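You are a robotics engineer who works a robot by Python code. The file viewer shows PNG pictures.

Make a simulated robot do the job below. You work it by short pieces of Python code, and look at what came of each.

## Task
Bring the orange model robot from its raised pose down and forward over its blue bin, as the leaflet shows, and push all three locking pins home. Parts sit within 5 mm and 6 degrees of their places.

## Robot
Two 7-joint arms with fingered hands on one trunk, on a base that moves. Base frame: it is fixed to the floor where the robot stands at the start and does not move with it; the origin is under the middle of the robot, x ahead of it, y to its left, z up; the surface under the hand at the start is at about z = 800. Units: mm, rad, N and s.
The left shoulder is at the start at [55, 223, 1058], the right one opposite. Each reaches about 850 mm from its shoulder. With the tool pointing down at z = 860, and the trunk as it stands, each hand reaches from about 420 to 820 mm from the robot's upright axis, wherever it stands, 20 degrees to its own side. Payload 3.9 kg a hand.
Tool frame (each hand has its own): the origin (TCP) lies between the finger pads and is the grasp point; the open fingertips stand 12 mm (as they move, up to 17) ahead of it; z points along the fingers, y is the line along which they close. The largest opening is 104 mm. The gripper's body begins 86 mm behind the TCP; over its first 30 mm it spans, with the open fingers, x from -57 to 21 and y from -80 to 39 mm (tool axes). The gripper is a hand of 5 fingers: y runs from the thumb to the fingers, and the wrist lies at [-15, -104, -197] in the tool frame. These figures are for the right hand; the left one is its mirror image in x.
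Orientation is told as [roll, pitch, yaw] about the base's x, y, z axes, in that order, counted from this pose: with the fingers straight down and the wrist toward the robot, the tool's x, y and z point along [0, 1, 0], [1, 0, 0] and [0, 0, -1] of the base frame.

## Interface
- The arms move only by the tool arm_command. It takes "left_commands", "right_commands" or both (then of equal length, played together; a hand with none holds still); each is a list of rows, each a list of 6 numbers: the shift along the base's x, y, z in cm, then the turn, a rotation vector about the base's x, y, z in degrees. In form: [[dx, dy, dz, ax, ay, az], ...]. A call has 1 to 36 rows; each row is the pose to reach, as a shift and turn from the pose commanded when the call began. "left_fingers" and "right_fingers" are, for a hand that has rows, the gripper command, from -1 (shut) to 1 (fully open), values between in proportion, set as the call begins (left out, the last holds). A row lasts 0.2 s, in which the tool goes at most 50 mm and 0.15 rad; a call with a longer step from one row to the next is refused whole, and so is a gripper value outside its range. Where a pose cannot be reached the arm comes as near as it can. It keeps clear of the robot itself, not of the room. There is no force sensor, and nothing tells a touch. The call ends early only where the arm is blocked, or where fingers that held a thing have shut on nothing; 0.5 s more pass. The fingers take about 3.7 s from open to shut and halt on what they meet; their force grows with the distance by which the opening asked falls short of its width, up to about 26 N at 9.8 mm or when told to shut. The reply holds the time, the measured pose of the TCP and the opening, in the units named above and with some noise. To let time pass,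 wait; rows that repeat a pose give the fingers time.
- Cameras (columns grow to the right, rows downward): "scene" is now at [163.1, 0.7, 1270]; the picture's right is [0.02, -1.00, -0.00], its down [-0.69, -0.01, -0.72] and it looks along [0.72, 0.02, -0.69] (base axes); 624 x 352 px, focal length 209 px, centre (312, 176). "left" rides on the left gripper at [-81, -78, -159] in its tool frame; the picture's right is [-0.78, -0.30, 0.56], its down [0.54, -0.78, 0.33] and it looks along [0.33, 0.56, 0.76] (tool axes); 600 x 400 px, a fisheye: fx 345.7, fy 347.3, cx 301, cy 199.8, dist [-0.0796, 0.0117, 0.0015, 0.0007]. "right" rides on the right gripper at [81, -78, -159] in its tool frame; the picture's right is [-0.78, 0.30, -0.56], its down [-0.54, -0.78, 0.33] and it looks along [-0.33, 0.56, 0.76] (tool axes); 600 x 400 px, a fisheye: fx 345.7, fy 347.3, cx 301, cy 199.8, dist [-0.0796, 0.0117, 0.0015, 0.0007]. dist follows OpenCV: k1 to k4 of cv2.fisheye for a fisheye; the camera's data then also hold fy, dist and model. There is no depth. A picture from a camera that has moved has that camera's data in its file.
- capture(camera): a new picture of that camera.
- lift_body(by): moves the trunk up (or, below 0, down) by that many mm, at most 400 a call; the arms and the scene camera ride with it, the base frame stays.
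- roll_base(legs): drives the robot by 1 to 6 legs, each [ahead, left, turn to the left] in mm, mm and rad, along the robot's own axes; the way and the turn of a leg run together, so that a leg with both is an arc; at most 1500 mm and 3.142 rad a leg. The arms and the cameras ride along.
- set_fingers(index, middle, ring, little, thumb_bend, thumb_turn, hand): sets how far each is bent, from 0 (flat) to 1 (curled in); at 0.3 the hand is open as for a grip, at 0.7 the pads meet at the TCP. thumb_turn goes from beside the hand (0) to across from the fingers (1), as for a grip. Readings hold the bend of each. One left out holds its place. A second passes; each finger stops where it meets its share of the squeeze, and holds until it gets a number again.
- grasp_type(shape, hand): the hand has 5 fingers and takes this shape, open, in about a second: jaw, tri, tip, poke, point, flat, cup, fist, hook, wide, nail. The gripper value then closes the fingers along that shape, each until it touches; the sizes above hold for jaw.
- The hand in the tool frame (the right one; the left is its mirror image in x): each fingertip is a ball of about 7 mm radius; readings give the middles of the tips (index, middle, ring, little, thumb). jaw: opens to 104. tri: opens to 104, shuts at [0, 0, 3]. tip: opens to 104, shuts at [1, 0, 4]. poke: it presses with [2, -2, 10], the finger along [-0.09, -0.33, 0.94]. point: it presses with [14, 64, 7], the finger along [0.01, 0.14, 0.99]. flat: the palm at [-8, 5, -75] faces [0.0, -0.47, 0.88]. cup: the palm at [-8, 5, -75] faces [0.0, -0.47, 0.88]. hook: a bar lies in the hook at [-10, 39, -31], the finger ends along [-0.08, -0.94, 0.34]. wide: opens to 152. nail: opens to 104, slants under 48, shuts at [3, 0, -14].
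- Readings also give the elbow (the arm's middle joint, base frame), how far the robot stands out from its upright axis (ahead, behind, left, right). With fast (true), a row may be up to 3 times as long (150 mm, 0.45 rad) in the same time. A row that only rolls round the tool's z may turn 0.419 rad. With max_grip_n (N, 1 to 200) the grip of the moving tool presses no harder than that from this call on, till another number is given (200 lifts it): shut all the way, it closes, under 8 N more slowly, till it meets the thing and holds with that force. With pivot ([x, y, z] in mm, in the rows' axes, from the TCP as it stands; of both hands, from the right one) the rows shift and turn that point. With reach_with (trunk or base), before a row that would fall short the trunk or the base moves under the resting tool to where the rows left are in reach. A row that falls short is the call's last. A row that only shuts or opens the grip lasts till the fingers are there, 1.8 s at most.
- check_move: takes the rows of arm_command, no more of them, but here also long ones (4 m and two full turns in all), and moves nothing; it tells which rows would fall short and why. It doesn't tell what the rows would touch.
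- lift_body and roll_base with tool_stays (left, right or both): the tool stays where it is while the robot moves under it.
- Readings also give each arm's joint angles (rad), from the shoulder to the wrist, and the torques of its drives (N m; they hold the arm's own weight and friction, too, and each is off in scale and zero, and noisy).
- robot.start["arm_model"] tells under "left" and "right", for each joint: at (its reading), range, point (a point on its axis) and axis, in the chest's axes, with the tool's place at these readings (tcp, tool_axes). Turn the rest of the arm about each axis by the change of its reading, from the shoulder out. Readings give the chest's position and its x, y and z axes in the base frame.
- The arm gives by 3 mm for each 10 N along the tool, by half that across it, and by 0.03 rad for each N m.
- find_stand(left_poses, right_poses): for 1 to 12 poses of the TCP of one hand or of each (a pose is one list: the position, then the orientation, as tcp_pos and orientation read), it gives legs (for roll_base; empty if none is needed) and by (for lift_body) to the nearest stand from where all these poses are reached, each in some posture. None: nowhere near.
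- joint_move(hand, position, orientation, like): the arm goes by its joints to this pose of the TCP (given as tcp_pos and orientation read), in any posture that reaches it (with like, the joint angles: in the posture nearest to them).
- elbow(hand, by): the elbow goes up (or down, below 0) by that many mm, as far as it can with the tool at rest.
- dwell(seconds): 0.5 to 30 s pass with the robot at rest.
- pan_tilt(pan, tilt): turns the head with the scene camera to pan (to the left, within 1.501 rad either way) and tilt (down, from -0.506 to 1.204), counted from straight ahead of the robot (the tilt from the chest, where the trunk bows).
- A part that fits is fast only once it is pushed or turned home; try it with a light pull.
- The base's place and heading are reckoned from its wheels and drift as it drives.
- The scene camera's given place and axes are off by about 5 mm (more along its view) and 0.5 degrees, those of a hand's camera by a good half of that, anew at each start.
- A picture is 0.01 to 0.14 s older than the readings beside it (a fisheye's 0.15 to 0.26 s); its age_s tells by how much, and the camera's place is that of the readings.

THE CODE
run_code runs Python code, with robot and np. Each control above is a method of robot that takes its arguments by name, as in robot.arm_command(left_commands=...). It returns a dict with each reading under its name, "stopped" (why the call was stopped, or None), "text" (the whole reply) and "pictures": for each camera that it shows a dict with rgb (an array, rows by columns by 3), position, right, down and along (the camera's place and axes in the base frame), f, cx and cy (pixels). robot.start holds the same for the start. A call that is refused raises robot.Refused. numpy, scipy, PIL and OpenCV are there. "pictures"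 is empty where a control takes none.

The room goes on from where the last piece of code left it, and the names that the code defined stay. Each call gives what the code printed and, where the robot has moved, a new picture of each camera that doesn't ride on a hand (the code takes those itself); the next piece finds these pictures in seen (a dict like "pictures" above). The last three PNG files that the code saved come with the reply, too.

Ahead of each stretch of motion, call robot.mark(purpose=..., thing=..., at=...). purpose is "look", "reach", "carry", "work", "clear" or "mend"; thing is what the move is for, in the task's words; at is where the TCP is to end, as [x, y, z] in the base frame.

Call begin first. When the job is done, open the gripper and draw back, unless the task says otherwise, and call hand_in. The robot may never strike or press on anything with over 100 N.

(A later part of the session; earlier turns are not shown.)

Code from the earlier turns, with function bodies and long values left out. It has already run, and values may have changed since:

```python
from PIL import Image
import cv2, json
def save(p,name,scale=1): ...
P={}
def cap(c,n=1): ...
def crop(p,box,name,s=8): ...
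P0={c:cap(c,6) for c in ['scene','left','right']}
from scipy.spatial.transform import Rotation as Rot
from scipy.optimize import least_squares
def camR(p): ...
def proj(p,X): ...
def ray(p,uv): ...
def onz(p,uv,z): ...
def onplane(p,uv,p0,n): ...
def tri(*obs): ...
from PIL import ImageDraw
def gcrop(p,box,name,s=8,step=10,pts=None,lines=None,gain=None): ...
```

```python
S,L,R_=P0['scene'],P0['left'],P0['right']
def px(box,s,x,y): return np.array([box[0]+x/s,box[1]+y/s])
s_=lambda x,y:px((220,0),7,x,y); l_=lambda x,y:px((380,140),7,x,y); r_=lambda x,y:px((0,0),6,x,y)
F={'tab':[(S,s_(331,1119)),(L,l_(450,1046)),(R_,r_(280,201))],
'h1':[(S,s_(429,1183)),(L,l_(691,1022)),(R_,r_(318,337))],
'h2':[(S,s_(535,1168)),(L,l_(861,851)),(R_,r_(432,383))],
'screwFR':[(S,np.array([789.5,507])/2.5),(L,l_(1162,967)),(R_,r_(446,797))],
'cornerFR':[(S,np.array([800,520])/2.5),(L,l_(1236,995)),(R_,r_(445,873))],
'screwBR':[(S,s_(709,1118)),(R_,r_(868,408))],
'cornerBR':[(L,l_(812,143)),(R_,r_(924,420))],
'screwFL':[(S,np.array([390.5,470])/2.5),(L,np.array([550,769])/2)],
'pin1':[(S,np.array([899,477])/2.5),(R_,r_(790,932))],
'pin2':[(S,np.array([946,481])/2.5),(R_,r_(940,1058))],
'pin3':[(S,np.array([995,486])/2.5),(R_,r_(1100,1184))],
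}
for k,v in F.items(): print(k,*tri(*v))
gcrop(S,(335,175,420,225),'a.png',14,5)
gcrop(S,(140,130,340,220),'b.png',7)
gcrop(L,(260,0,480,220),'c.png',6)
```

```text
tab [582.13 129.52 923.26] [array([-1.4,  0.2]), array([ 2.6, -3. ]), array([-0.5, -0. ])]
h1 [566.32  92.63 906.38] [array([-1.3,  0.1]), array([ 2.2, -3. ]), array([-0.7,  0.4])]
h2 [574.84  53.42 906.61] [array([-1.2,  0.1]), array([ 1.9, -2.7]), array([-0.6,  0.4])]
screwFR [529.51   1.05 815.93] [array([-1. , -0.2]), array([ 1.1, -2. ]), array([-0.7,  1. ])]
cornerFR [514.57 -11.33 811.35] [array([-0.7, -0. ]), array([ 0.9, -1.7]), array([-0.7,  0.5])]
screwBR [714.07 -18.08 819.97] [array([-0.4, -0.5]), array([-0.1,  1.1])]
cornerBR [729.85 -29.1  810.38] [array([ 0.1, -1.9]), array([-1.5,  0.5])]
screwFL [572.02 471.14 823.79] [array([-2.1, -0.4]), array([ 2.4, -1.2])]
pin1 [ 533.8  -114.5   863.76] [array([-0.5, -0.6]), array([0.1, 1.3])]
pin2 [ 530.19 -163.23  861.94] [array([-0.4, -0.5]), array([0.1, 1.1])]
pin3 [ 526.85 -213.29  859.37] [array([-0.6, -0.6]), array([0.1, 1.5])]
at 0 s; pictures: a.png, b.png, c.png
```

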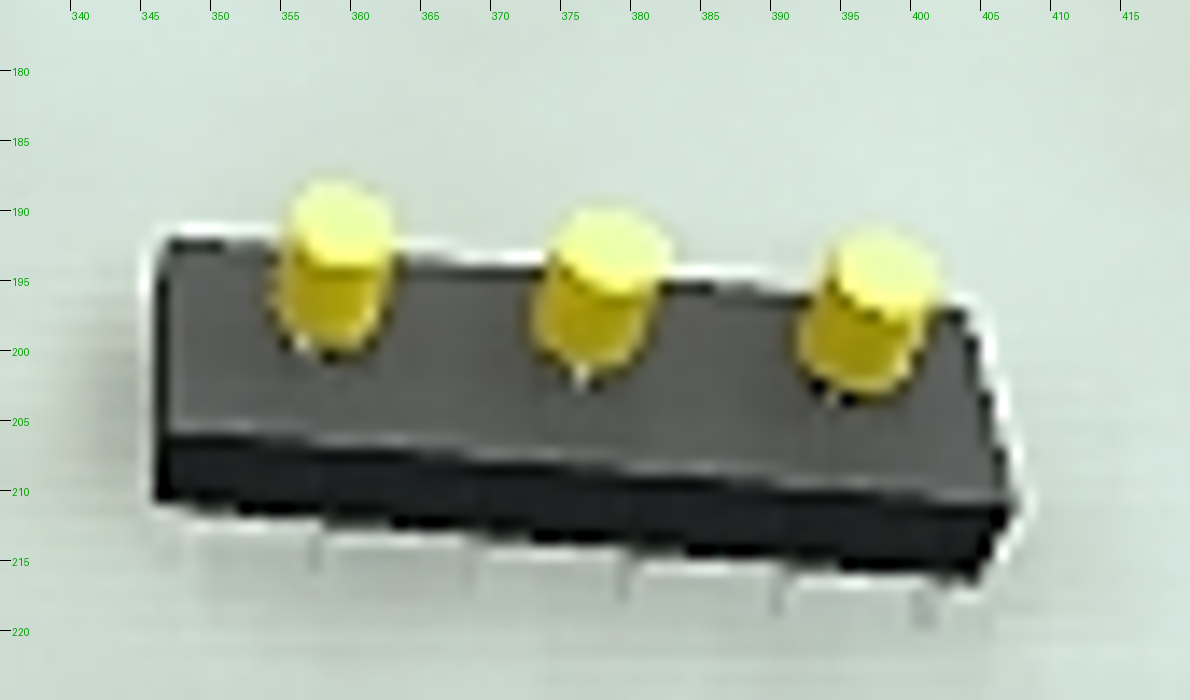

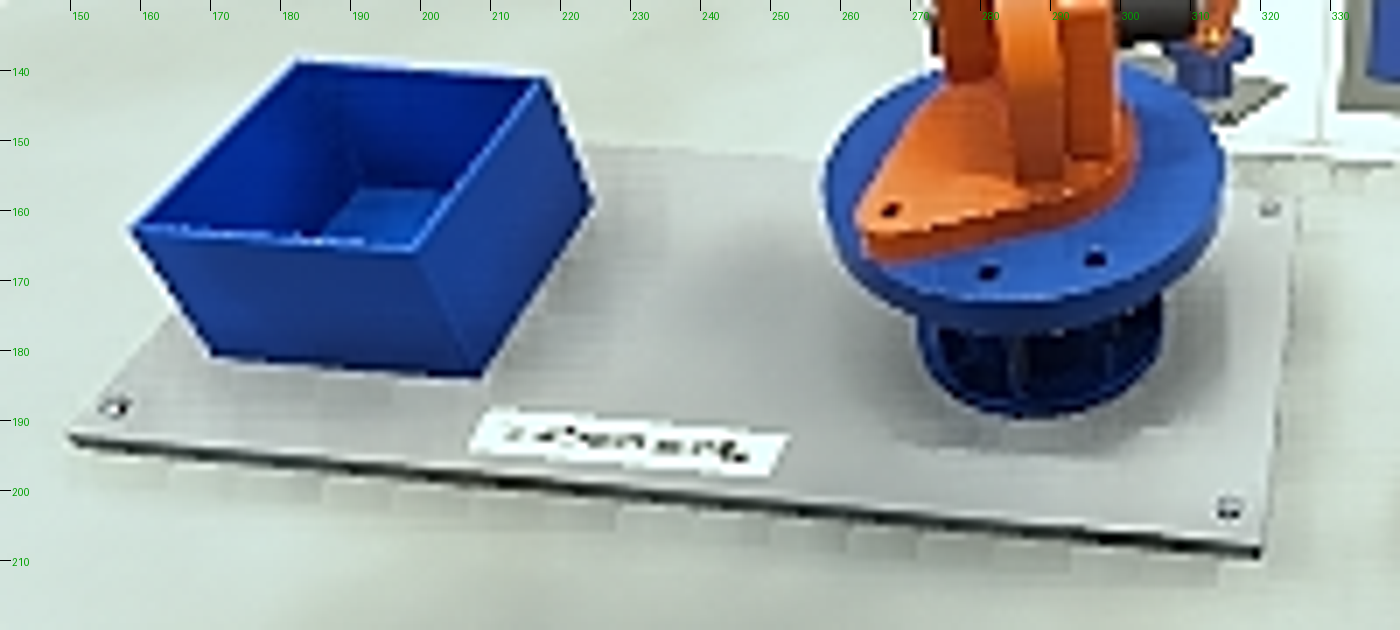

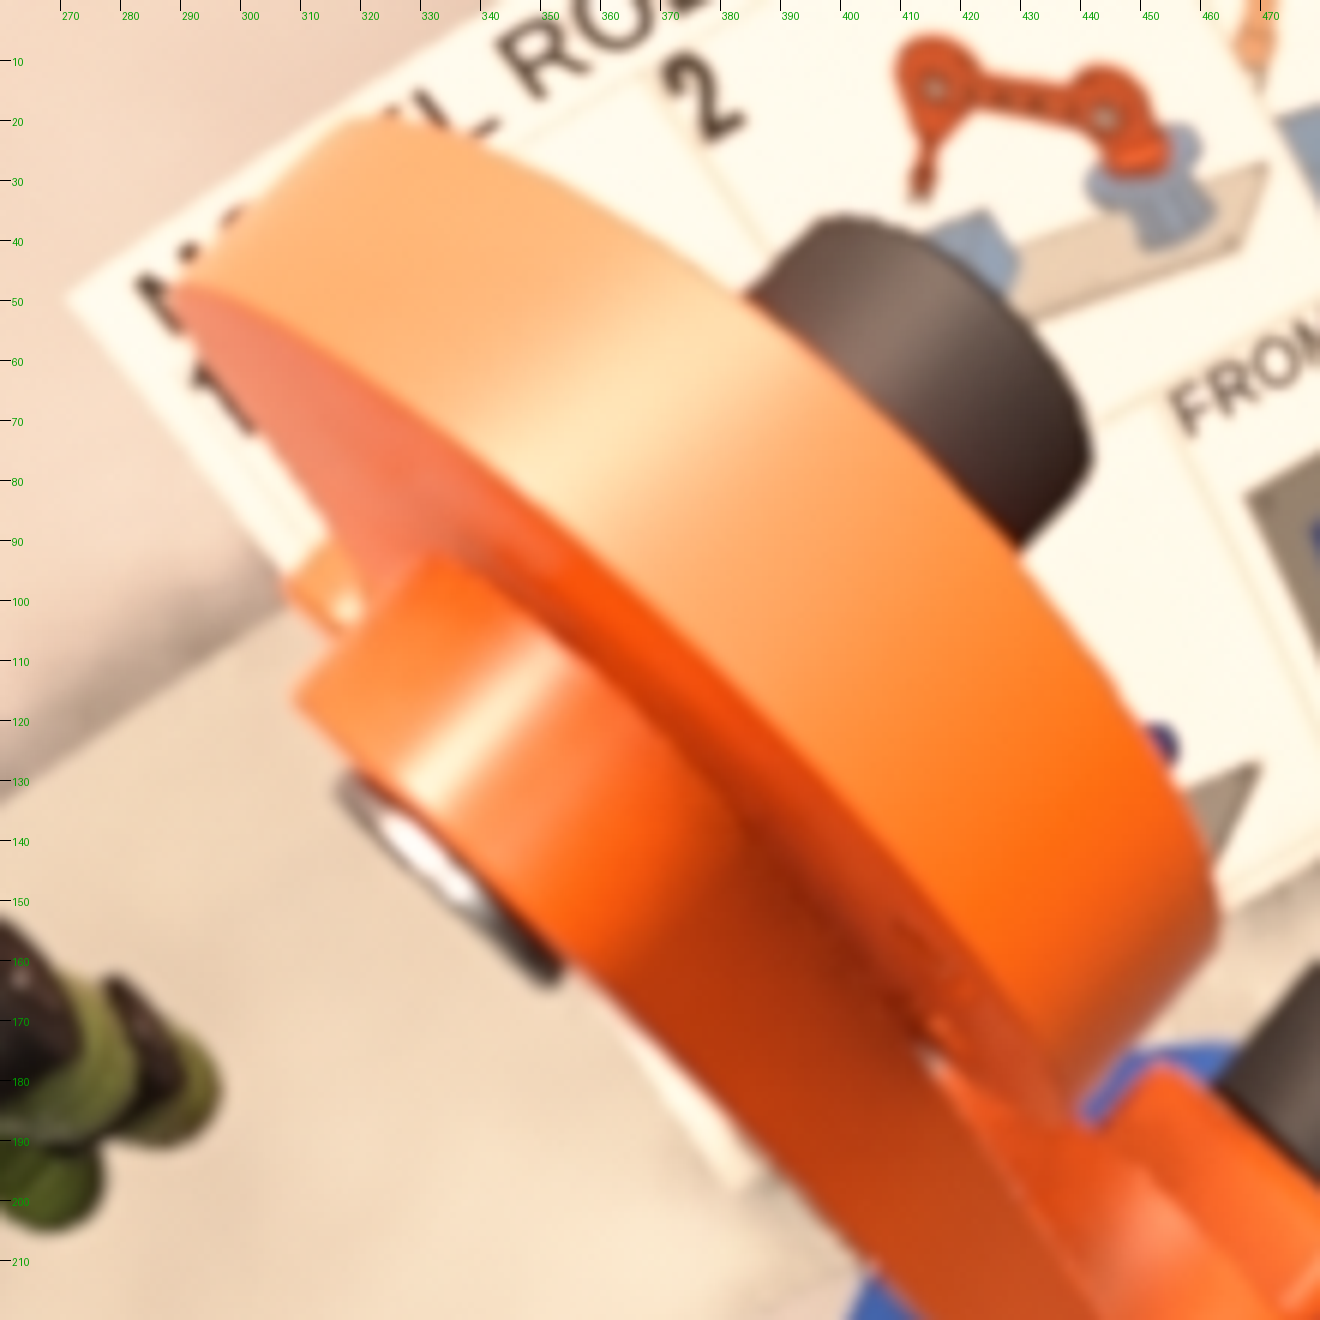

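```python
l2=lambda x,y:px((260,0),6,x,y)
G={'elbow hub':[(S,s_(268,282)),(L,l2(432,862))],
'elbow motor end':[(S,s_(524,283)),(L,l2(965,335))],
'sh hub':[(S,s_(368,922)),(L,l_(338,698))],
'sh motor end':[(S,s_(634,906)),(L,l_(775,218))],
'wrist':[(S,s_(400,500)),(L,l2(345,575))],
'leafBR':[(S,px((255,50),9,1190,957)),(L,px((340,0),6,1392,520)),(R_,px((110,0),6,822,757))],
'leafTR':[(S,px((255,50),9,1312,128)),(R_,px((110,0),6,1461,73))],
'fa_TL':[(S,px((255,50),9,703,658)),(L,px((340,0),6,762,495)),(R_,px((110,0),6,556,142))],
'fa_TR':[(S,px((255,50),9,1182,686)),(L,px((340,0),6,1247,222)),(R_,px((110,0),6,988,484))],
'fa_BR':[(S,px((255,50),9,1150,890)),(L,px((340,0),6,1333,469)),(R_,px((110,0),6,831,666))],
'fa_BL':[(S,px((255,50),9,685,862)),(L,px((340,0),6,877,745)),(R_,px((110,0),6,410,333))],
}
X={}
for k,v in G.items():
    X[k],e=tri(*v); print(k,X[k],e)
o=X['fa_BL']; ex=(X['fa_BR']+X['fa_TR']-X['fa_BL']-X['fa_TL']); ex/=np.linalg.norm(ex)
ey=X['leafTR']-X['leafBR']; ey-=ex*(ey@ex); ey/=np.linalg.norm(ey)
print(ex,ey)
def rect(p,o,ex,ey,xr,yr,s):
    xs=np.arange(xr[0],xr[1],1/s)+0.5/s; ys=np.arange(yr[1],yr[0],-1/s)-0.5/s
    XX,YY=np.meshgrid(xs,ys)
    W=np.array(o)+XX.reshape(-1,1)*ex+YY.reshape(-1,1)*ey
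    q=proj(p,W).reshape(len(ys),len(xs),2).astype(np.float32)-0.5
    return cv2.remap(p['rgb'],q[...,0],q[...,1],cv2.INTER_CUBIC)
LEAF=(o,ex,ey)
Image.fromarray(rect(R_,o,ex,ey,(-220,200),(-40,260),3.5)).save('a.png')
Image.fromarray(rect(L,o,ex,ey,(-220,200),(-40,260),3.5)).save('b.png')
Image.fromarray(rect(S,o,ex,ey,(-220,200),(-40,260),3.5)).save('c.png')
```

```text
elbow hub [ 628.37  115.52 1180.63] [array([-1.9,  0. ]), array([ 4.9, -4.7])]
elbow motor end [ 649.51   46.55 1175.1 ] [array([-1.3,  0.7]), array([ 2.4, -4. ])]
sh hub [624.87 114.98 981.36] [array([-1.6,  0.1]), array([ 2.9, -2.8])]
sh motor end [653.25  18.11 970.55] [array([-1.4,  0.4]), array([ 2.2, -2.7])]
wrist [ 788.11  121.9  1074.51] [array([-4. ,  0.3]), array([ 7.5, -7.3])]
leafBR [ 749.31 -249.09  808.03] [array([-1.1, -0.3]), array([ 0.7, -0.6]), array([0.4, 1.2])]
leafTR [ 876.17 -259.66 1072.32] [array([-0.3, -1. ]), array([-0.5,  1.5])]
fa_TL [821.5  -55.8  895.48] [array([-1.3, -0. ]), array([ 1.4, -1.3]), array([0.3, 0.6])]
fa_TR [ 803.11 -237.2   896.09] [array([-1.2, -0.2]), array([ 0.8, -0.5]), array([0.6, 1.1])]
fa_BR [ 764.25 -232.89  828.94] [array([-0.9, -0.2]), array([ 0.5, -0.8]), array([0., 1.])]
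fa_BL [781.82 -51.57 827.51] [array([-1.1, -0.1]), array([ 1.1, -1.1]), array([0.2, 0.7])]
[-0.1  -1.    0.01] [ 0.43 -0.04  0.9 ]
at 0 s; pictures: a.png, b.png, c.png
```

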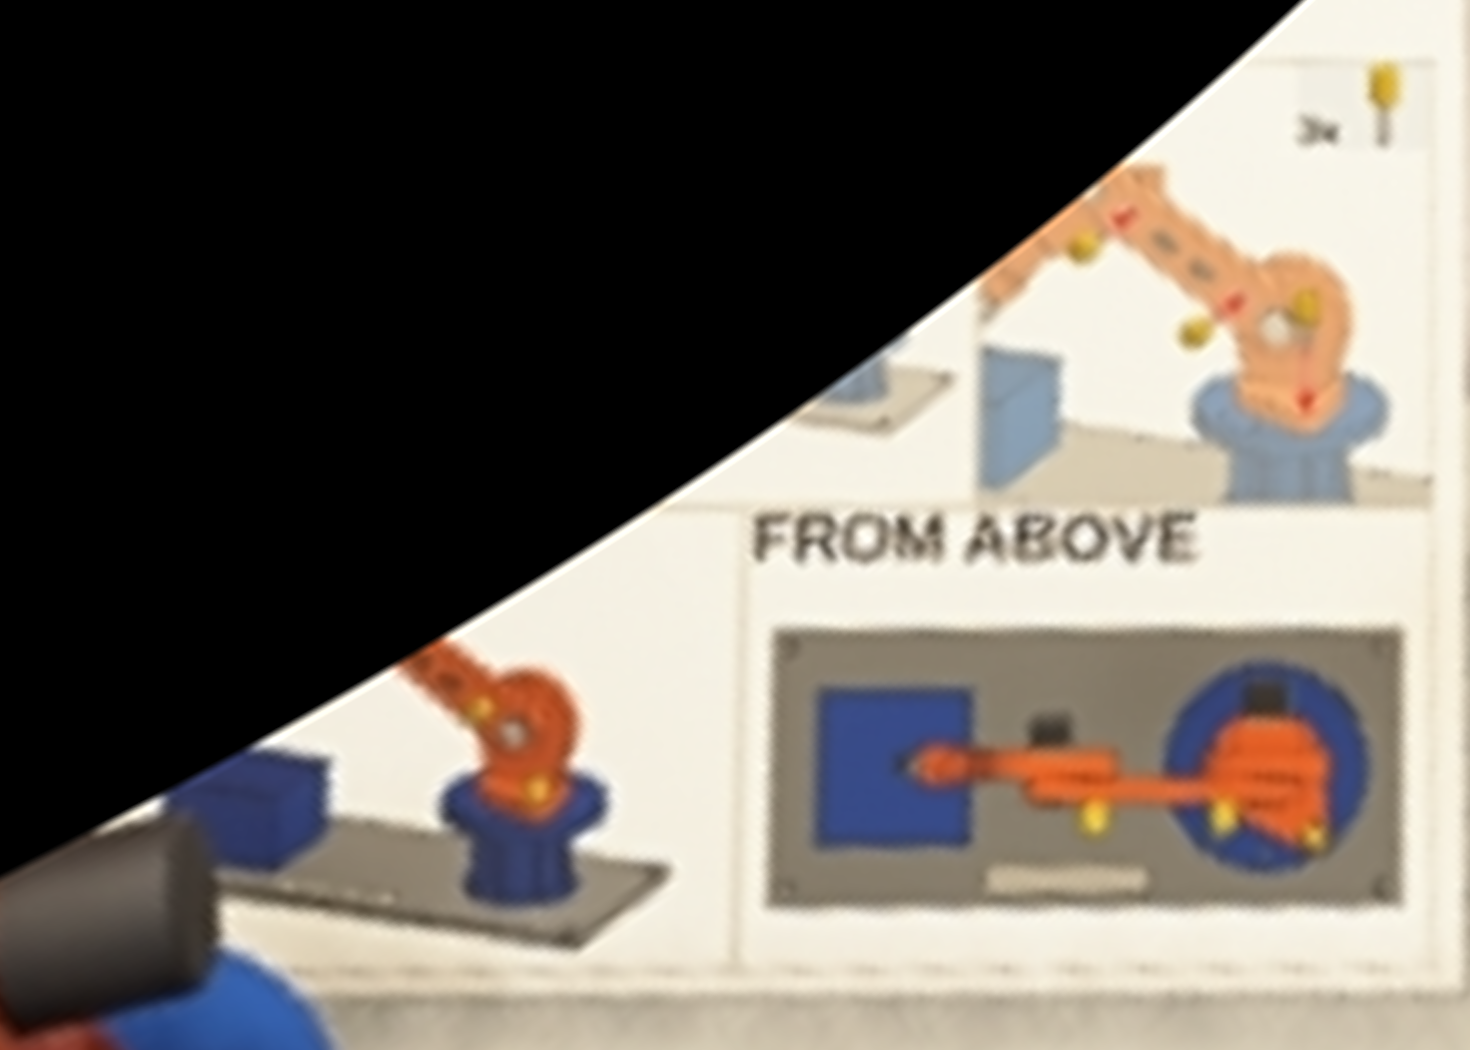

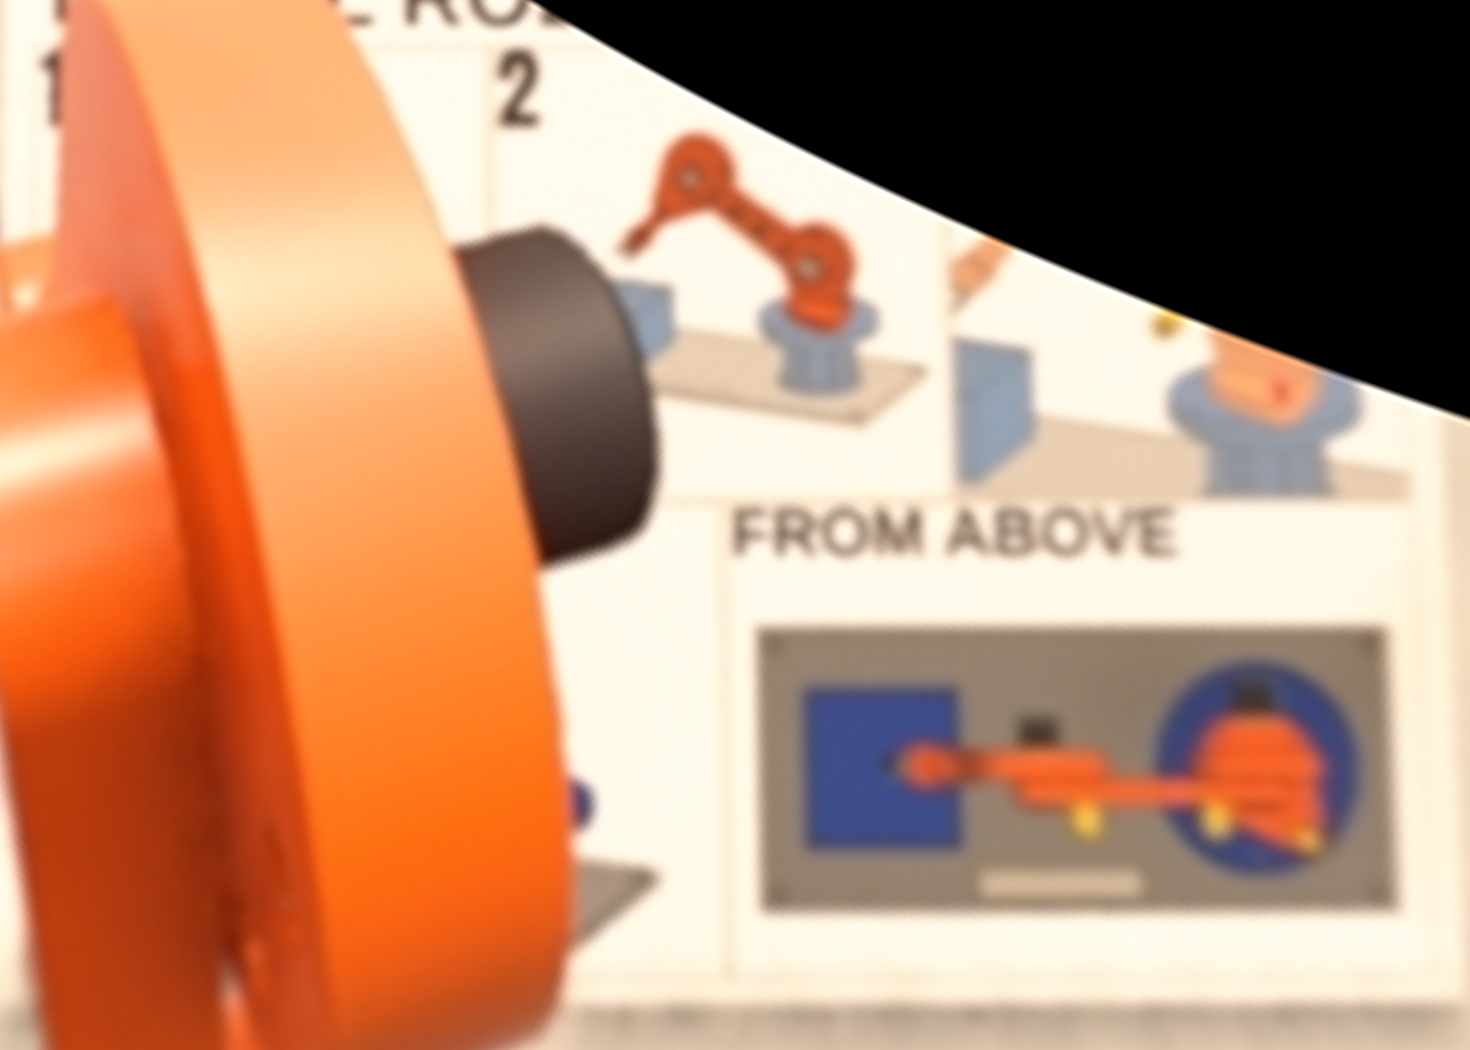

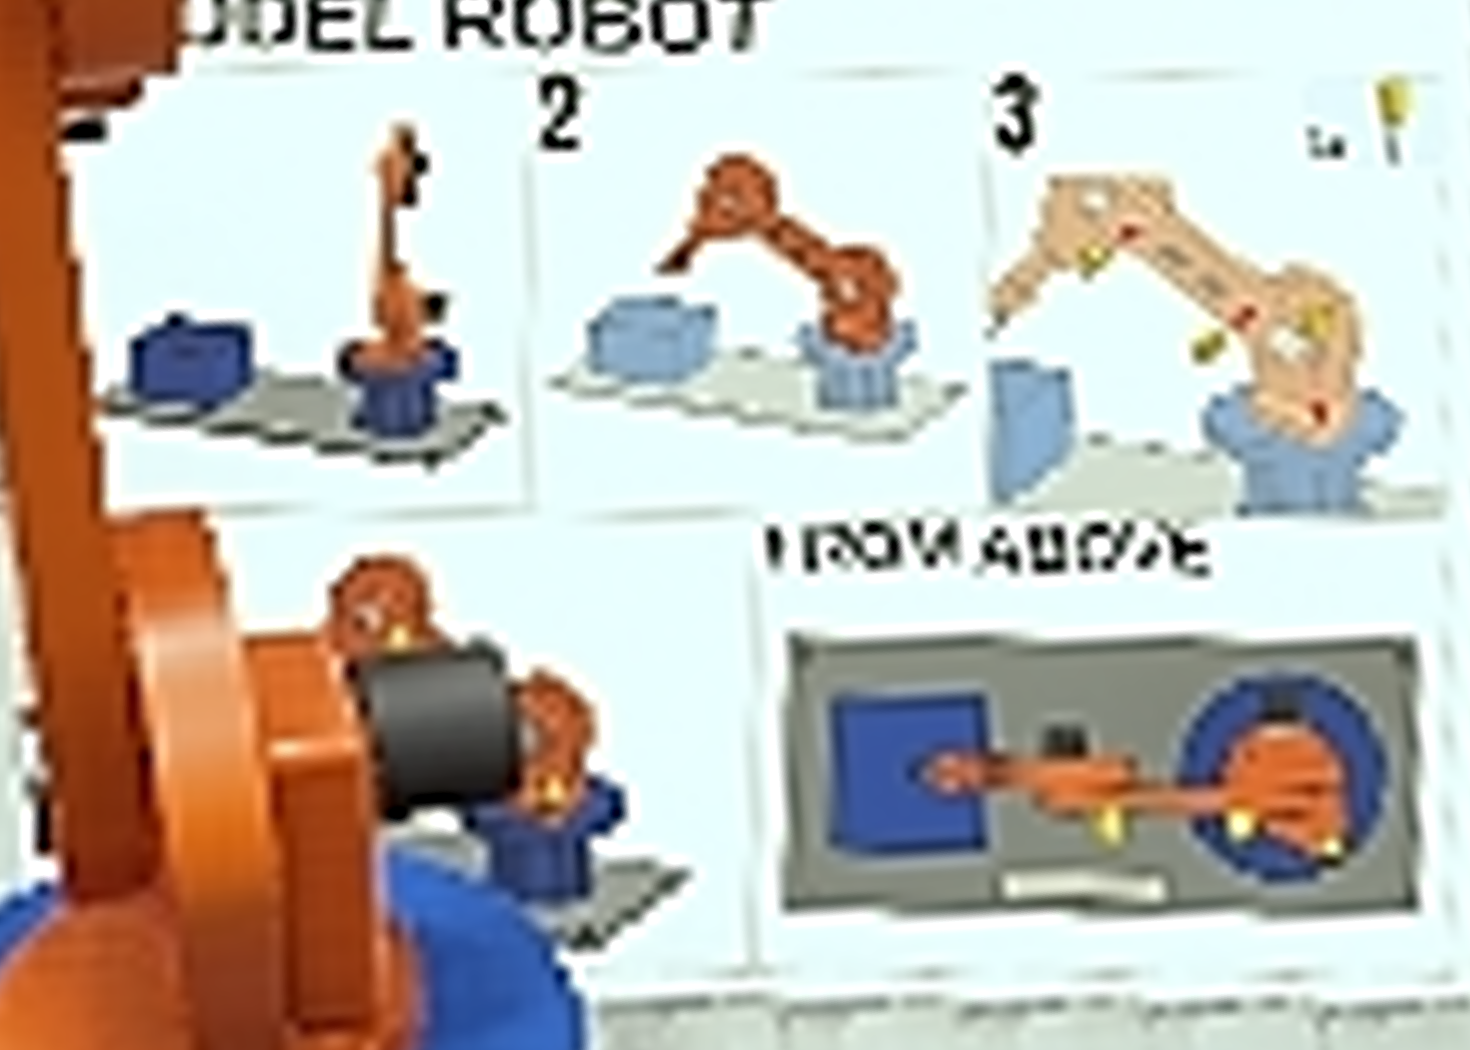

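```python
R0=np.array([[0,1,0],[1,0,0],[0,0,-1.]]).T
def o2R(o): return Rot.from_euler('xyz',o).as_matrix()@R0
def R2o(R): return Rot.from_matrix(R@R0.T).as_euler('xyz')
def Rv(ax,deg): ax=np.array(ax,float); return Rot.from_rotvec(ax/np.linalg.norm(ax)*np.radians(deg)).as_matrix()
for i in range(4):
    r=robot.capture(camera='left'); p=r['pictures']['left']
    print(list(r.keys()) if i==0 else '', r.get('left_tcp_pos'),r.get('left_orientation'),p['position'],p['along']*100)
print(r['text'])
def pose(p,R): return [float(a) for a in list(p)+list(R2o(R))]
Z=np.array([0,0,1.])
L1=pose([745,118,1100],Rv(Z,-75)@R0); L2=pose([657,345,990],Rv(Z,-5)@Rv([1,0,0],-17)@R0)
print(robot.find_stand(left_poses=[L1,L2])['text'])
def Rins(roll,head=-5): return Rv(Z,head)@Rv([1,0,0],roll)@Rv([0,1,0],-90)@R0
for roll in [30,0,-30,-60,-90]:
    print(roll,Rins(roll)[:,1],robot.find_stand(right_poses=[pose([595,125,1000],Rins(roll)),pose([605,226,1062],Rins(roll)),pose([540,125,1000],Rins(roll))])['text'])
print(robot.find_stand(right_poses=[pose([533,-114,850],Rv(Z,20)@R0),pose([575,53,940],Rv(Z,45)@R0)])['text'])
```

```text
['stopped', 'text', 'taken', 'pictures'] None None [ 511.5   88.  1314.6] [ 55.65  33.37 -76.08]
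 None None [ 511.5   88.  1314.6] [ 55.65  33.37 -76.08]
 None None [ 511.5   88.  1314.6] [ 55.65  33.37 -76.08]
 None None [ 511.5   88.  1314.6] [ 55.65  33.37 -76.08]
taken
legs: [[225.0, 0.0, 0.0]]
by: 0.0
30 [-0.04 -0.5   0.87] legs: [[75.0, 75.0, 0.0]]
by: -100.0
code6:16: UserWarning: Gimbal lock detected. Setting third angle to zero since it is not possible to uniquely determine all angles.
  print(roll,Rins(roll)[:,1],robot.find_stand(right_poses=[pose([595,125,1000],Rins(roll)),pose([605,226,1062],Rins(roll)),pose([540,125,1000],Rins(roll))])['text'])
0 [ 0. -0.  1.] legs: [[75.0, 75.0, 0.0]]
by: 0.0
-30 [0.04 0.5  0.87] legs: [[75.0, 0.0, 0.0]]
by: 0.0
-60 [0.08 0.86 0.5 ] legs: []
by: 0.0
-90 [0.09 1.   0.  ] legs: []
by: 0.0
legs: []
by: 0.0
at 0 s; pictures: scene
```

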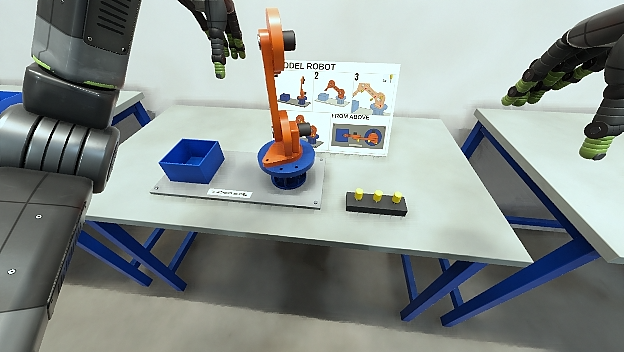

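```python
import warnings; warnings.filterwarnings('ignore')
print('table front',onz(S,np.array([216,541])/2.5,803),onz(S,np.array([1335,655])/2.5,803))
print('legs',onz(S,np.array([460,725])/2.5,0),onz(S,np.array([1010,800])/2.5,0))
for z in [100,200,300]: print('base front',z,[onz(R_,np.array(q)/2,z) for q in [(10,572),(100,610),(160,690),(188,780)]])
print('leaflet TL',onplane(L,l2(63,298),LEAF[0],np.cross(LEAF[1],LEAF[2])),'BL',onplane(L,l2(737,1192),LEAF[0],np.cross(LEAF[1],LEAF[2])))
b_=lambda x,y:px((140,130),7,x,y)
print('bin bottom',[onz(S,b_(*q),810) for q in [(211,355),(483,379),(594,203)]])
print('bin top',tri((S,b_(546,78)),(L,np.array([597,546])/2)),tri((S,b_(415,252)),(L,np.array([508,733])/2)))
AM=robot.start['arm_model']
def fk(side,q,chest):
    m=AM[side]; Rr=np.eye(3); t=np.zeros(3); pts=[]; axs=[]
    for i in range(7):
        a=np.array(m['axis'][i]); p=np.array(m['point'][i])
        pts.append(Rr@p+t); axs.append(Rr@a)
        Q=Rot.from_rotvec(a/np.linalg.norm(a)*(q[i]-m['at'][i])).as_matrix()
        t=t+Rr@(p-Q@p); Rr=Rr@Q
    tcp=Rr@np.array(m['tcp'])+t; T=Rr@np.array(m['tool_axes']).T
    cp,cR=chest
    return cp+cR@tcp,cR@T,np.array([cp+cR@p for p in pts]),np.array([cR@a for a in axs])
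def chest_of(r): return np.array(r['chest position']),np.array(r['chest axes']).T
st=robot.start; CH=chest_of(st)
for s in ['left','right']:
    a,b,c,_=fk(s,st[s+'_joint angles'],CH); print(a,b,c,np.linalg.norm(c[3]-c[1]),np.linalg.norm(c[5]-c[3]))
def ik(side,p,R,chest,q0,margin=0.03):
    rg=np.array(AM[side]['range']); lo,hi=rg[:,0]+margin,rg[:,1]-margin
    q0=np.clip(q0,lo+1e-4,hi-1e-4)
    def f(q):
        a,b,_,_=fk(side,q,chest)
        return np.r_[a-p,200*Rot.from_matrix(b@R.T).as_rotvec(),0.5*(q-q0)]
    def J(q):
        a,b,pts,axs=fk(side,q,chest)
        return np.r_[np.cross(axs,a-pts).T,200*axs.T,0.5*np.eye(7)]
    s=least_squares(f,q0,jac=J,bounds=(lo,hi),max_nfev=60)
    return s.x,np.linalg.norm(s.fun[:6])
```

```text
table front [483.18 616.46 803.  ] [ 377.   -493.01  803.  ]
legs [552.4  729.63   0.  ] [ 431.44 -459.12    0.  ]
base front 100 [array([209.35, 182.83, 100.  ]), array([260.1 ,  -3.09, 100.  ]), array([ 197.89, -157.24,  100.  ]), array([  72.16, -258.86,  100.  ])]
base front 200 [array([218.05, 152.2 , 200.  ]), array([264.61, -18.35, 200.  ]), array([ 207.55, -159.75,  200.  ]), array([  92.21, -252.98,  200.  ])]
base front 300 [array([226.76, 121.57, 300.  ]), array([269.12, -33.61, 300.  ]), array([ 217.2 , -162.27,  300.  ]), array([ 112.26, -247.1 ,  300.  ])]
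leaflet TL [ 923.21  155.38 1076.05] BL [791.37 170.74 800.46]
bin bottom [array([614.26, 452.07, 810.  ]), array([601.29, 325.3 , 810.  ]), array([722.69, 315.38, 810.  ])]
bin top (array([711.21, 314.14, 893.25]), [array([-1.6, -0.3]), array([ 2.6, -1.7])]) (array([586.72, 353.83, 930.36]), [array([-19.1,  -9.9]), array([36.3, -8.1])])
[ 589.37  170.36 1156.49] [[ 0.  1.  0.]
 [ 1. -0. -0.]
 [-0.  0. -1.]] [[  54.96  153.6  1057.9 ]
 [  54.96  223.1  1057.95]
 [ 146.37  257.2  1070.03]
 [ 361.97  324.75 1114.24]
 [ 413.13  286.82 1189.76]
 [ 484.89  185.55 1353.71]
 [ 517.93  185.45 1309.8 ]] 328.26774387938605 303.0308550488869
[ 390.77 -267.6  1151.64] [[ 0.  1.  0.]
 [ 1. -0.  0.]
 [ 0.  0. -1.]] [[  55.01 -153.5  1057.98]
 [  55.01 -223.   1057.93]
 [  53.24 -300.56 1118.3 ]
 [  64.66 -474.   1269.23]
 [ 139.5  -420.33 1305.07]
 [ 285.76 -282.6  1348.54]
 [ 319.01 -282.55 1304.79]] 328.2419247957857 302.99960260702454
at 0 s; pictures: none, as the robot has not moved
```

```python
CMD={'left':[np.array([590.,170.4,1156.]),R0.copy()],'right':[np.array([391.3,-268.7,1151.]),R0.copy()]}
LAST=dict(robot.start); LOG=[]
def rows_of(side,poses):
    p0,Q0=CMD[side]
    return [[float(a) for a in np.r_[(np.array(p)-p0)/10,np.degrees(Rot.from_matrix(Q@Q0.T).as_rotvec())]] for p,Q in poses]
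def slerp(A,B,t): return Rot.from_rotvec(t*Rot.from_matrix(B@A.T).as_rotvec()).as_matrix()@A
def ang(A,B): return np.linalg.norm(Rot.from_matrix(B@A.T).as_rotvec())
from scipy.interpolate import CubicSpline, PchipInterpolator
def resample(dense,vmm=35,vrad=0.12,ease=True,nmin=2):
    c=[0]
    for a,b in zip(dense[:-1],dense[1:]): c.append(c[-1]+max(np.linalg.norm(b[0]-a[0])/vmm,ang(a[1],b[1])/vrad,1e-9))
    c=np.array(c); T=c[-1]
    n=max(nmin,int(np.ceil(T+(2 if ease else 0))))
    if ease:
        v=np.minimum(1,np.minimum(np.arange(1,n+1),np.arange(n,0,-1))/3.)
    else: v=np.ones(n)
    s=np.cumsum(v)/v.sum()*T; out=[]
    for x in s:
        i=min(np.searchsorted(c,x,side='left'),len(c)-1); i=max(i,1); t=(x-c[i-1])/(c[i]-c[i-1])
        out.append((dense[i-1][0]*(1-t)+dense[i][0]*t,slerp(dense[i-1][1],dense[i][1],t)))
    return out
def path(side,ways,vmm=35,vrad=0.12,ease=True,start=None,nmin=2):
    W=[tuple(start or CMD[side])]+[(np.array(p,float),Q) for p,Q in ways]
    k=[0]
    for a,b in zip(W[:-1],W[1:]): k.append(k[-1]+max(np.linalg.norm(b[0]-a[0])/vmm,ang(a[1],b[1])/vrad,1e-3))
    pp=PchipInterpolator(k,[w[0] for w in W]); dense=[]
    for i in range(len(W)-1):
        for t in np.linspace(0,1,30,endpoint=False): dense.append((pp(k[i]+t*(k[i+1]-k[i])),slerp(W[i][1],W[i+1][1],t)))
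    dense.append(W[-1])
    return resample(dense,vmm,vrad,ease,nmin)
def check(side,poses): return robot.check_move(**{side+'_commands':rows_of(side,poses)})['text']
def brief(r,side):
    p=np.array(r[side+'_tcp_pos']); Q=o2R(r[side+'_orientation'])
    print('t',r['time'],'stopped',r['stopped'],'| tcp',p,'err',p-CMD[side][0],'rot err deg',np.degrees(Rot.from_matrix(Q@CMD[side][1].T).as_rotvec()),'w',r[side+'_width'])
    print('  q',r[side+'_joint angles'],'tau',r[side+'_joint torques'],'elbow',r[side+'_elbow'],'chest',r['chest position'])
    print('  tips',r[side+'_fingertips'],'bend',r[side+'_bend'])
def go(side,poses,fingers=None,**kw):
    global LAST
    a={side+'_commands':rows_of(side,poses)}
    if fingers is not None: a[side+'_fingers']=float(fingers)
    r=robot.arm_command(**a,**kw)
    CMD[side]=[np.array(poses[-1][0],float),poses[-1][1].copy()]
    LAST=r; LOG.append((side,CMD[side][0].copy(),CMD[side][1].copy(),{k:v for k,v in r.items() if k!='pictures'}))
    brief(r,side)
    if r['stopped']: print(r['text'])
    return r
def opening(mm): return 2*mm/104-1
C0=np.array([633.,87.,0]); ZS=977.; LU=201.
def frame(b):
    b=np.radians(b); return np.array([np.cos(b),np.sin(b),0]),np.array([-np.sin(b),np.cos(b),0])
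def fore(b,s,e):
    u,w=frame(b); s=np.radians(s); e=np.radians(e)
    E=C0+Z*ZS+LU*(np.sin(s)*u+np.cos(s)*Z)
    f=np.cos(e)*u-np.sin(e)*Z; n=np.sin(e)*u+np.cos(e)*Z
    return E,np.array([f,n,-w]).T
E,Q=fore(15,0,33); g=E+Q@[125,0,0]; pre=g-130*Q[:,2]
print(g,pre)
P1=path('left',[(pre,Q)])
print(len(P1),check('left',P1))
sw=[]
for t in np.linspace(0,1,9):
    E,Q2=fore(15+70*t,58*t,33+17*t); sw.append((E+Q2@[125,0,0],Q2))
print(check('left',P1+sw))
q=np.array(st['left_joint angles'])
for p,Qq in P1+sw:
    q,e=ik('left',p,Qq,CH,q); print(p,q,round(e,1),fk('left',q,CH)[2][3])
```

```text
[ 734.26  114.13 1109.92] [ 700.62  239.7  1109.92]
17 every row is in reach
left fingertips at the last pose, as now bent (base frame): [[727.0, 244.0, 1162.0], [742.0, 247.0, 1153.0], [755.0, 254.0, 1145.0], [760.0, 276.0, 1134.0], [670.0, 230.0, 1060.0]]
every row is in reach
left fingertips at the last pose, as now bent (base frame): [[661.0, 377.0, 1029.0], [663.0, 389.0, 1017.0], [660.0, 401.0, 1005.0], [642.0, 410.0, 991.0], [653.0, 292.0, 950.0]]
[ 592.46  171.94 1154.98] [ 1.85  0.38 -0.69  1.34  0.88 -1.98  0.58] 0.0 [ 360.49  331.54 1109.49]
[ 597.37  175.02 1152.93] [ 1.8   0.41 -0.64  1.38  0.9  -1.92  0.58] 0.0 [ 358.65  341.47 1096.95]
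[ 604.75  179.64 1149.86] [ 1.74  0.45 -0.58  1.43  0.92 -1.84  0.58] 0.0 [ 354.97  354.96 1077.21]
[ 612.12  184.26 1146.78] [ 1.67  0.48 -0.51  1.47  0.95 -1.74  0.56] 0.0 [ 350.26  366.5  1056.62]
[ 619.5   188.88 1143.71] [ 1.59  0.51 -0.44  1.5   0.98 -1.65  0.54] 0.0 [ 344.72  375.76 1035.5 ]
[ 626.87  193.5  1140.64] [ 1.51  0.53 -0.37  1.52  1.02 -1.54  0.5 ] 0.0 [ 338.68  382.36 1014.24]
[ 634.25  198.12 1137.57] [ 1.43  0.54 -0.3   1.53  1.06 -1.44  0.45] 0.0 [332.57 385.97 993.29]
[ 641.62  202.74 1134.5 ] [ 1.36  0.54 -0.23  1.52  1.11 -1.34  0.39] 0.0 [326.89 386.33 973.18]
[ 648.99  207.36 1131.42] [ 1.29  0.52 -0.16  1.5   1.18 -1.25  0.3 ] 0.0 [322.17 383.32 954.48]
[ 656.37  211.98 1128.35] [ 1.23  0.49 -0.09  1.47  1.25 -1.18  0.2 ] 0.0 [318.92 376.93 937.78]
[ 663.74  216.6  1125.28] [ 1.19  0.46 -0.03  1.42  1.34 -1.12  0.08] 0.0 [317.59 367.31 923.74]
[ 671.12  221.22 1122.21] [ 1.16  0.41  0.04  1.35  1.44 -1.08 -0.05] 0.0 [318.46 354.9  913.1 ]
[ 678.49  225.84 1119.14] [ 1.15  0.36  0.11  1.27  1.54 -1.07 -0.2 ] 0.0 [321.57 340.7  906.71]
[ 685.87  230.46 1116.06] [ 1.15  0.31  0.18  1.17  1.64 -1.09 -0.36] 0.0 [326.73 326.28 905.38]
[ 693.24  235.08 1112.99] [ 1.18  0.26  0.25  1.04  1.74 -1.13 -0.51] 0.0 [333.63 313.55 909.81]
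[ 698.16  238.16 1110.94] [ 1.21  0.24  0.29  0.94  1.8  -1.17 -0.61] 0.0 [339.04 307.03 916.41]
[ 700.62  239.7  1109.92] [ 1.22  0.23  0.31  0.88  1.83 -1.19 -0.66] 0.0 [341.98 304.6  920.98]
[ 734.26  114.13 1109.92] [ 1.26  0.03  0.24  0.84  1.77 -1.02 -0.77] 0.0 [355.77 236.36 927.11]
[ 749.8   138.39 1104.47] [ 1.2   0.03  0.25  0.95  1.7  -0.88 -0.73] 0.0 [347.73 236.55 910.  ]
[ 759.36  167.5  1095.94] [ 1.14  0.03  0.26  1.06  1.62 -0.75 -0.68] 0.0 [337.45 236.88 891.24]
[ 761.65  199.82 1084.39] [ 1.06  0.02  0.27  1.18  1.52 -0.62 -0.6 ] 0.0 [324.3  236.39 870.69]
[ 755.81  233.37 1069.97] [ 0.98  0.01  0.3   1.3   1.37 -0.5  -0.5 ] 0.0 [308.29 231.52 849.28]
[ 741.6   265.96 1052.85] [ 0.91 -0.05  0.37  1.42  1.17 -0.43 -0.4 ] 0.0 [291.21 212.86 830.2 ]
[ 719.33  295.41 1033.26] [ 0.84 -0.16  0.47  1.55  1.   -0.39 -0.36] 0.0 [273.37 181.45 816.38]
[ 689.92  319.63 1011.46] [ 0.77 -0.26  0.54  1.67  0.9  -0.33 -0.37] 0.0 [252.24 147.38 806.68]
[654.86 336.85 987.76] [ 0.68 -0.36  0.57  1.78  0.86 -0.22 -0.4 ] 0.0 [225.21 116.71 798.16]
at 0 s; pictures: scene
```

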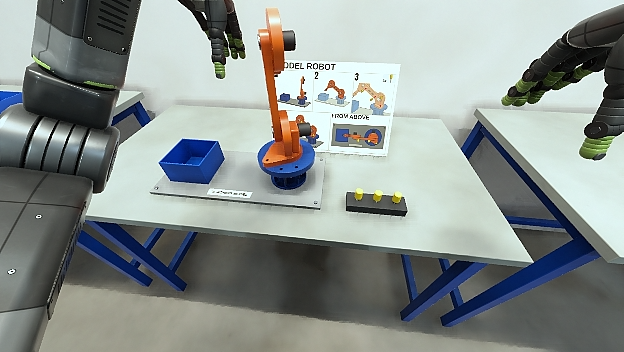

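```python
def ortho(M):
    U,_,V=np.linalg.svd(M); return U@V
MOUNT={'left':(np.array([-81,-78,-159.]),ortho(camR(L)@R0)),'right':(np.array([81,-78,-159.]),ortho(camR(R_)@R0))}
def vcam(side,p,Q):
    c=dict(P0[side]); c['position']=p+Q@MOUNT[side][0]; M=MOUNT[side][1]@Q.T
    c['right'],c['down'],c['along']=M; return c
E,Q=fore(15,0,33)
for d in [130,180]:
    c=vcam('left',g-d*Q[:,2],Q)
    print(d,c['position'],proj(c,[C0+Z*ZS,C0+Z*(ZS+40),E,E+Q@[190,0,0]]).round().tolist())
print('fingers',proj(c,[g-180*Q[:,2]+Q@t for t in np.array(st['left_fingertips'])]).round().tolist())
for p,Qq in P1[::2]:
    c=vcam('left',p,Qq); print(c['position'],proj(c,[C0+Z*ZS,C0+Z*(ZS+40),E,E+Q@[190,0,0]]).round().tolist())
```

```text
130 [ 552.81  364.71 1088.62] [[467.0, 445.0], [480.0, 404.0], [504.0, 214.0], [327.0, 320.0]]
180 [ 539.87  413.   1088.62] [[474.0, 429.0], [484.0, 392.0], [505.0, 229.0], [350.0, 321.0]]
fingers [[289.0, 182.0], [269.0, 196.0], [248.0, 205.0], [213.0, 212.0], [341.0, 361.0]]
[ 510.13   96.54 1314.55] [[452.0, 223.0], [445.0, 210.0], [387.0, 106.0], [323.0, 98.0]]
[ 501.85  133.11 1308.52] [[449.0, 256.0], [445.0, 240.0], [410.0, 115.0], [326.0, 128.0]]
[ 494.99  177.78 1293.05] [[446.0, 294.0], [446.0, 274.0], [436.0, 125.0], [327.0, 161.0]]
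[ 492.53  221.58 1269.07] [[444.0, 328.0], [448.0, 304.0], [457.0, 137.0], [328.0, 194.0]]
[ 495.35  262.74 1237.5 ] [[444.0, 360.0], [451.0, 332.0], [475.0, 150.0], [327.0, 224.0]]
[ 504.05  299.65 1199.63] [[447.0, 388.0], [457.0, 356.0], [488.0, 165.0], [327.0, 253.0]]
[ 518.95  330.88 1157.09] [[453.0, 414.0], [465.0, 378.0], [497.0, 183.0], [326.0, 281.0]]
[ 540.04  355.3  1111.73] [[462.0, 435.0], [474.0, 396.0], [503.0, 203.0], [327.0, 307.0]]
[ 552.81  364.71 1088.62] [[467.0, 445.0], [480.0, 404.0], [504.0, 214.0], [327.0, 320.0]]
at 0 s; pictures: none, as the robot has not moved
```

```python
mid=P1[9]
robot.mark(purpose='reach',thing="orange model robot's forearm",at=[float(a) for a in mid[0]])
r=go('left',path('left',[mid]),fingers=opening(76))
print(r['text'])
L1=cap('left',6); S1=cap('scene',4); R1=cap('right',4)
print(L1['position'],vcam('left',*CMD['left'])['position'],S1['position'],R1['position'])
save(L1,'a.png',2.5)
```

```text
t 3.4 stopped None | tcp [ 657.1  212.2 1127.8] err [ 0.73  0.22 -0.55] rot err deg [-0.17 -0.11  0.05] w 77.8
  q [1.248, 0.602, -0.229, 1.475, 1.358, -1.059, 0.239] tau [16.22, 5.72, 5.67, 3.52, 0.02, 1.16, 0.4] elbow [305.4, 408.8, 949.3] chest [16.6, 1.1, 1064.2]
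  tips [[-5.7, 44.8, 3.5], [11.8, 44.8, 4.1], [27.2, 46.2, -0.3], [42.1, 43.5, -13.6], [0.5, -45.2, 2.3]] bend [0.41, 0.41, 0.41, 0.44, 0.4, 0.99]
time: 3.4
left_tcp_pos: [657.1, 212.2, 1127.8]
left_orientation: [-0.773, -0.638, -0.105]
left_width: 77.8
left_shape: jaw
left_bend: [0.41, 0.41, 0.41, 0.44, 0.4, 0.99]
left_fingertips: [[-5.7, 44.8, 3.5], [11.8, 44.8, 4.1], [27.2, 46.2, -0.3], [42.1, 43.5, -13.6], [0.5, -45.2, 2.3]]
left_joint angles: [1.248, 0.602, -0.229, 1.475, 1.358, -1.059, 0.239]
left_joint torques: [16.22, 5.72, 5.67, 3.52, 0.02, 1.16, 0.4]
left_elbow: [305.4, 408.8, 949.3]
right_tcp_pos: [392.6, -268.0, 1148.2]
right_orientation: [0.001, 0.0, -0.001]
right_width: 103.7
right_shape: jaw
right_bend: [0.3, 0.3, 0.3, 0.3, 0.3, 0.97]
right_fingertips: [[6.3, 57.9, 2.7], [-11.3, 58.4, 4.0], [-27.7, 59.2, 0.0], [-42.4, 56.9, -19.2], [-0.2, -59.0, 1.9]]
right_joint angles: [0.183, 2.232, 0.663, 1.993, 2.033, -1.307, 0.768]
right_joint torques: [6.25, 7.5, 5.06, -3.53, -0.72, 0.78, -0.05]
right_elbow: [64.7, -474.1, 1268.4]
left joints allow a turn about the tool's z of: [1.396, -2.443]
trunk travel left (down, up): [-181.0, 210.0]
robot x, y, heading: [2.5, 1.7, -0.002]
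stands out: [721.0, 422.0, 476.0, 554.0]
chest position: [16.6, 1.1, 1064.2]
chest axes: [[0.9874, 0.0, -0.1585], [0.0, 1.0, 0.0001], [0.1585, -0.0001, 0.9874]]
head pan, tilt: [0.017, 0.606]
[ 497.9  280.9 1217.6] [ 498.94  281.82 1219.26] [ 162.7    1.5 1270.3] [ 314.6 -186.8 1311. ]
at 3 s; pictures: scene, a.png
```

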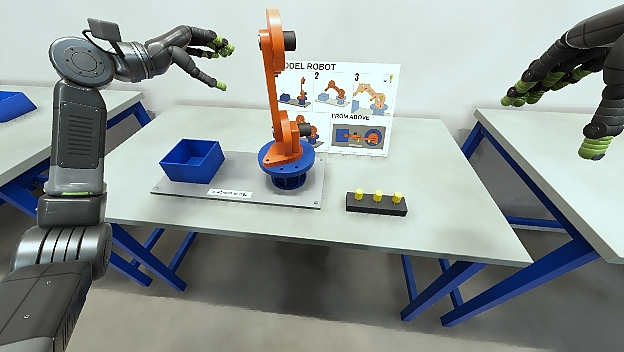

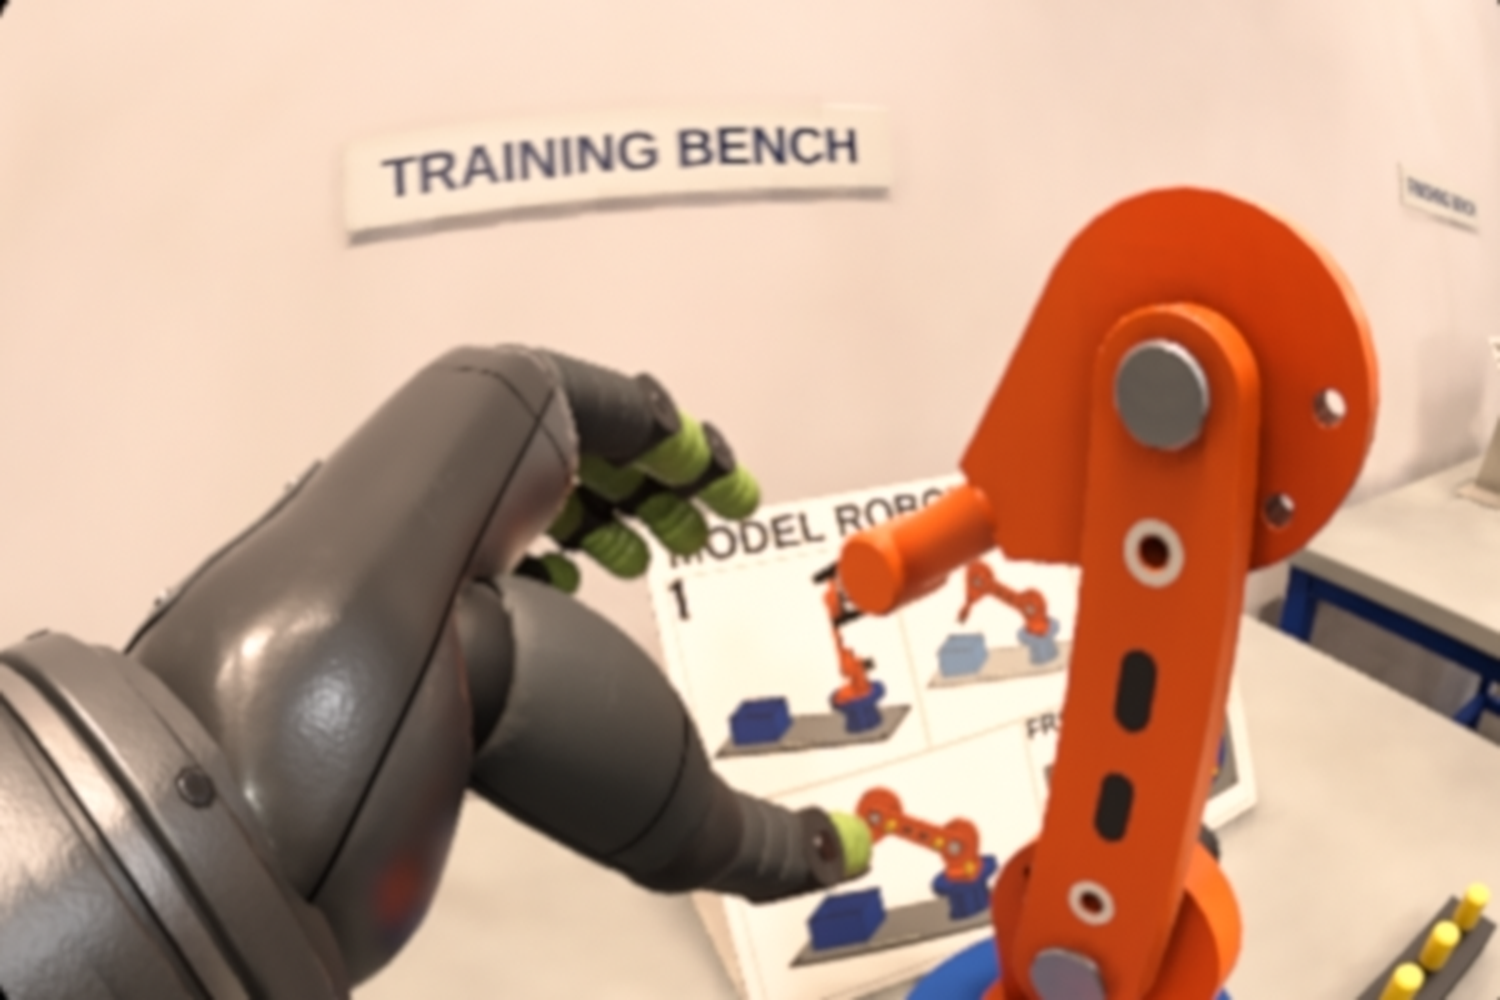

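```python
gcrop(L1,(310,160,450,290),'a.png',10)
gcrop(L1,(370,60,570,260),'b.png',6)
gcrop(L1,(350,280,600,400),'c.png',6)
```

```text
at 3 s; pictures: a.png, b.png, c.png
```

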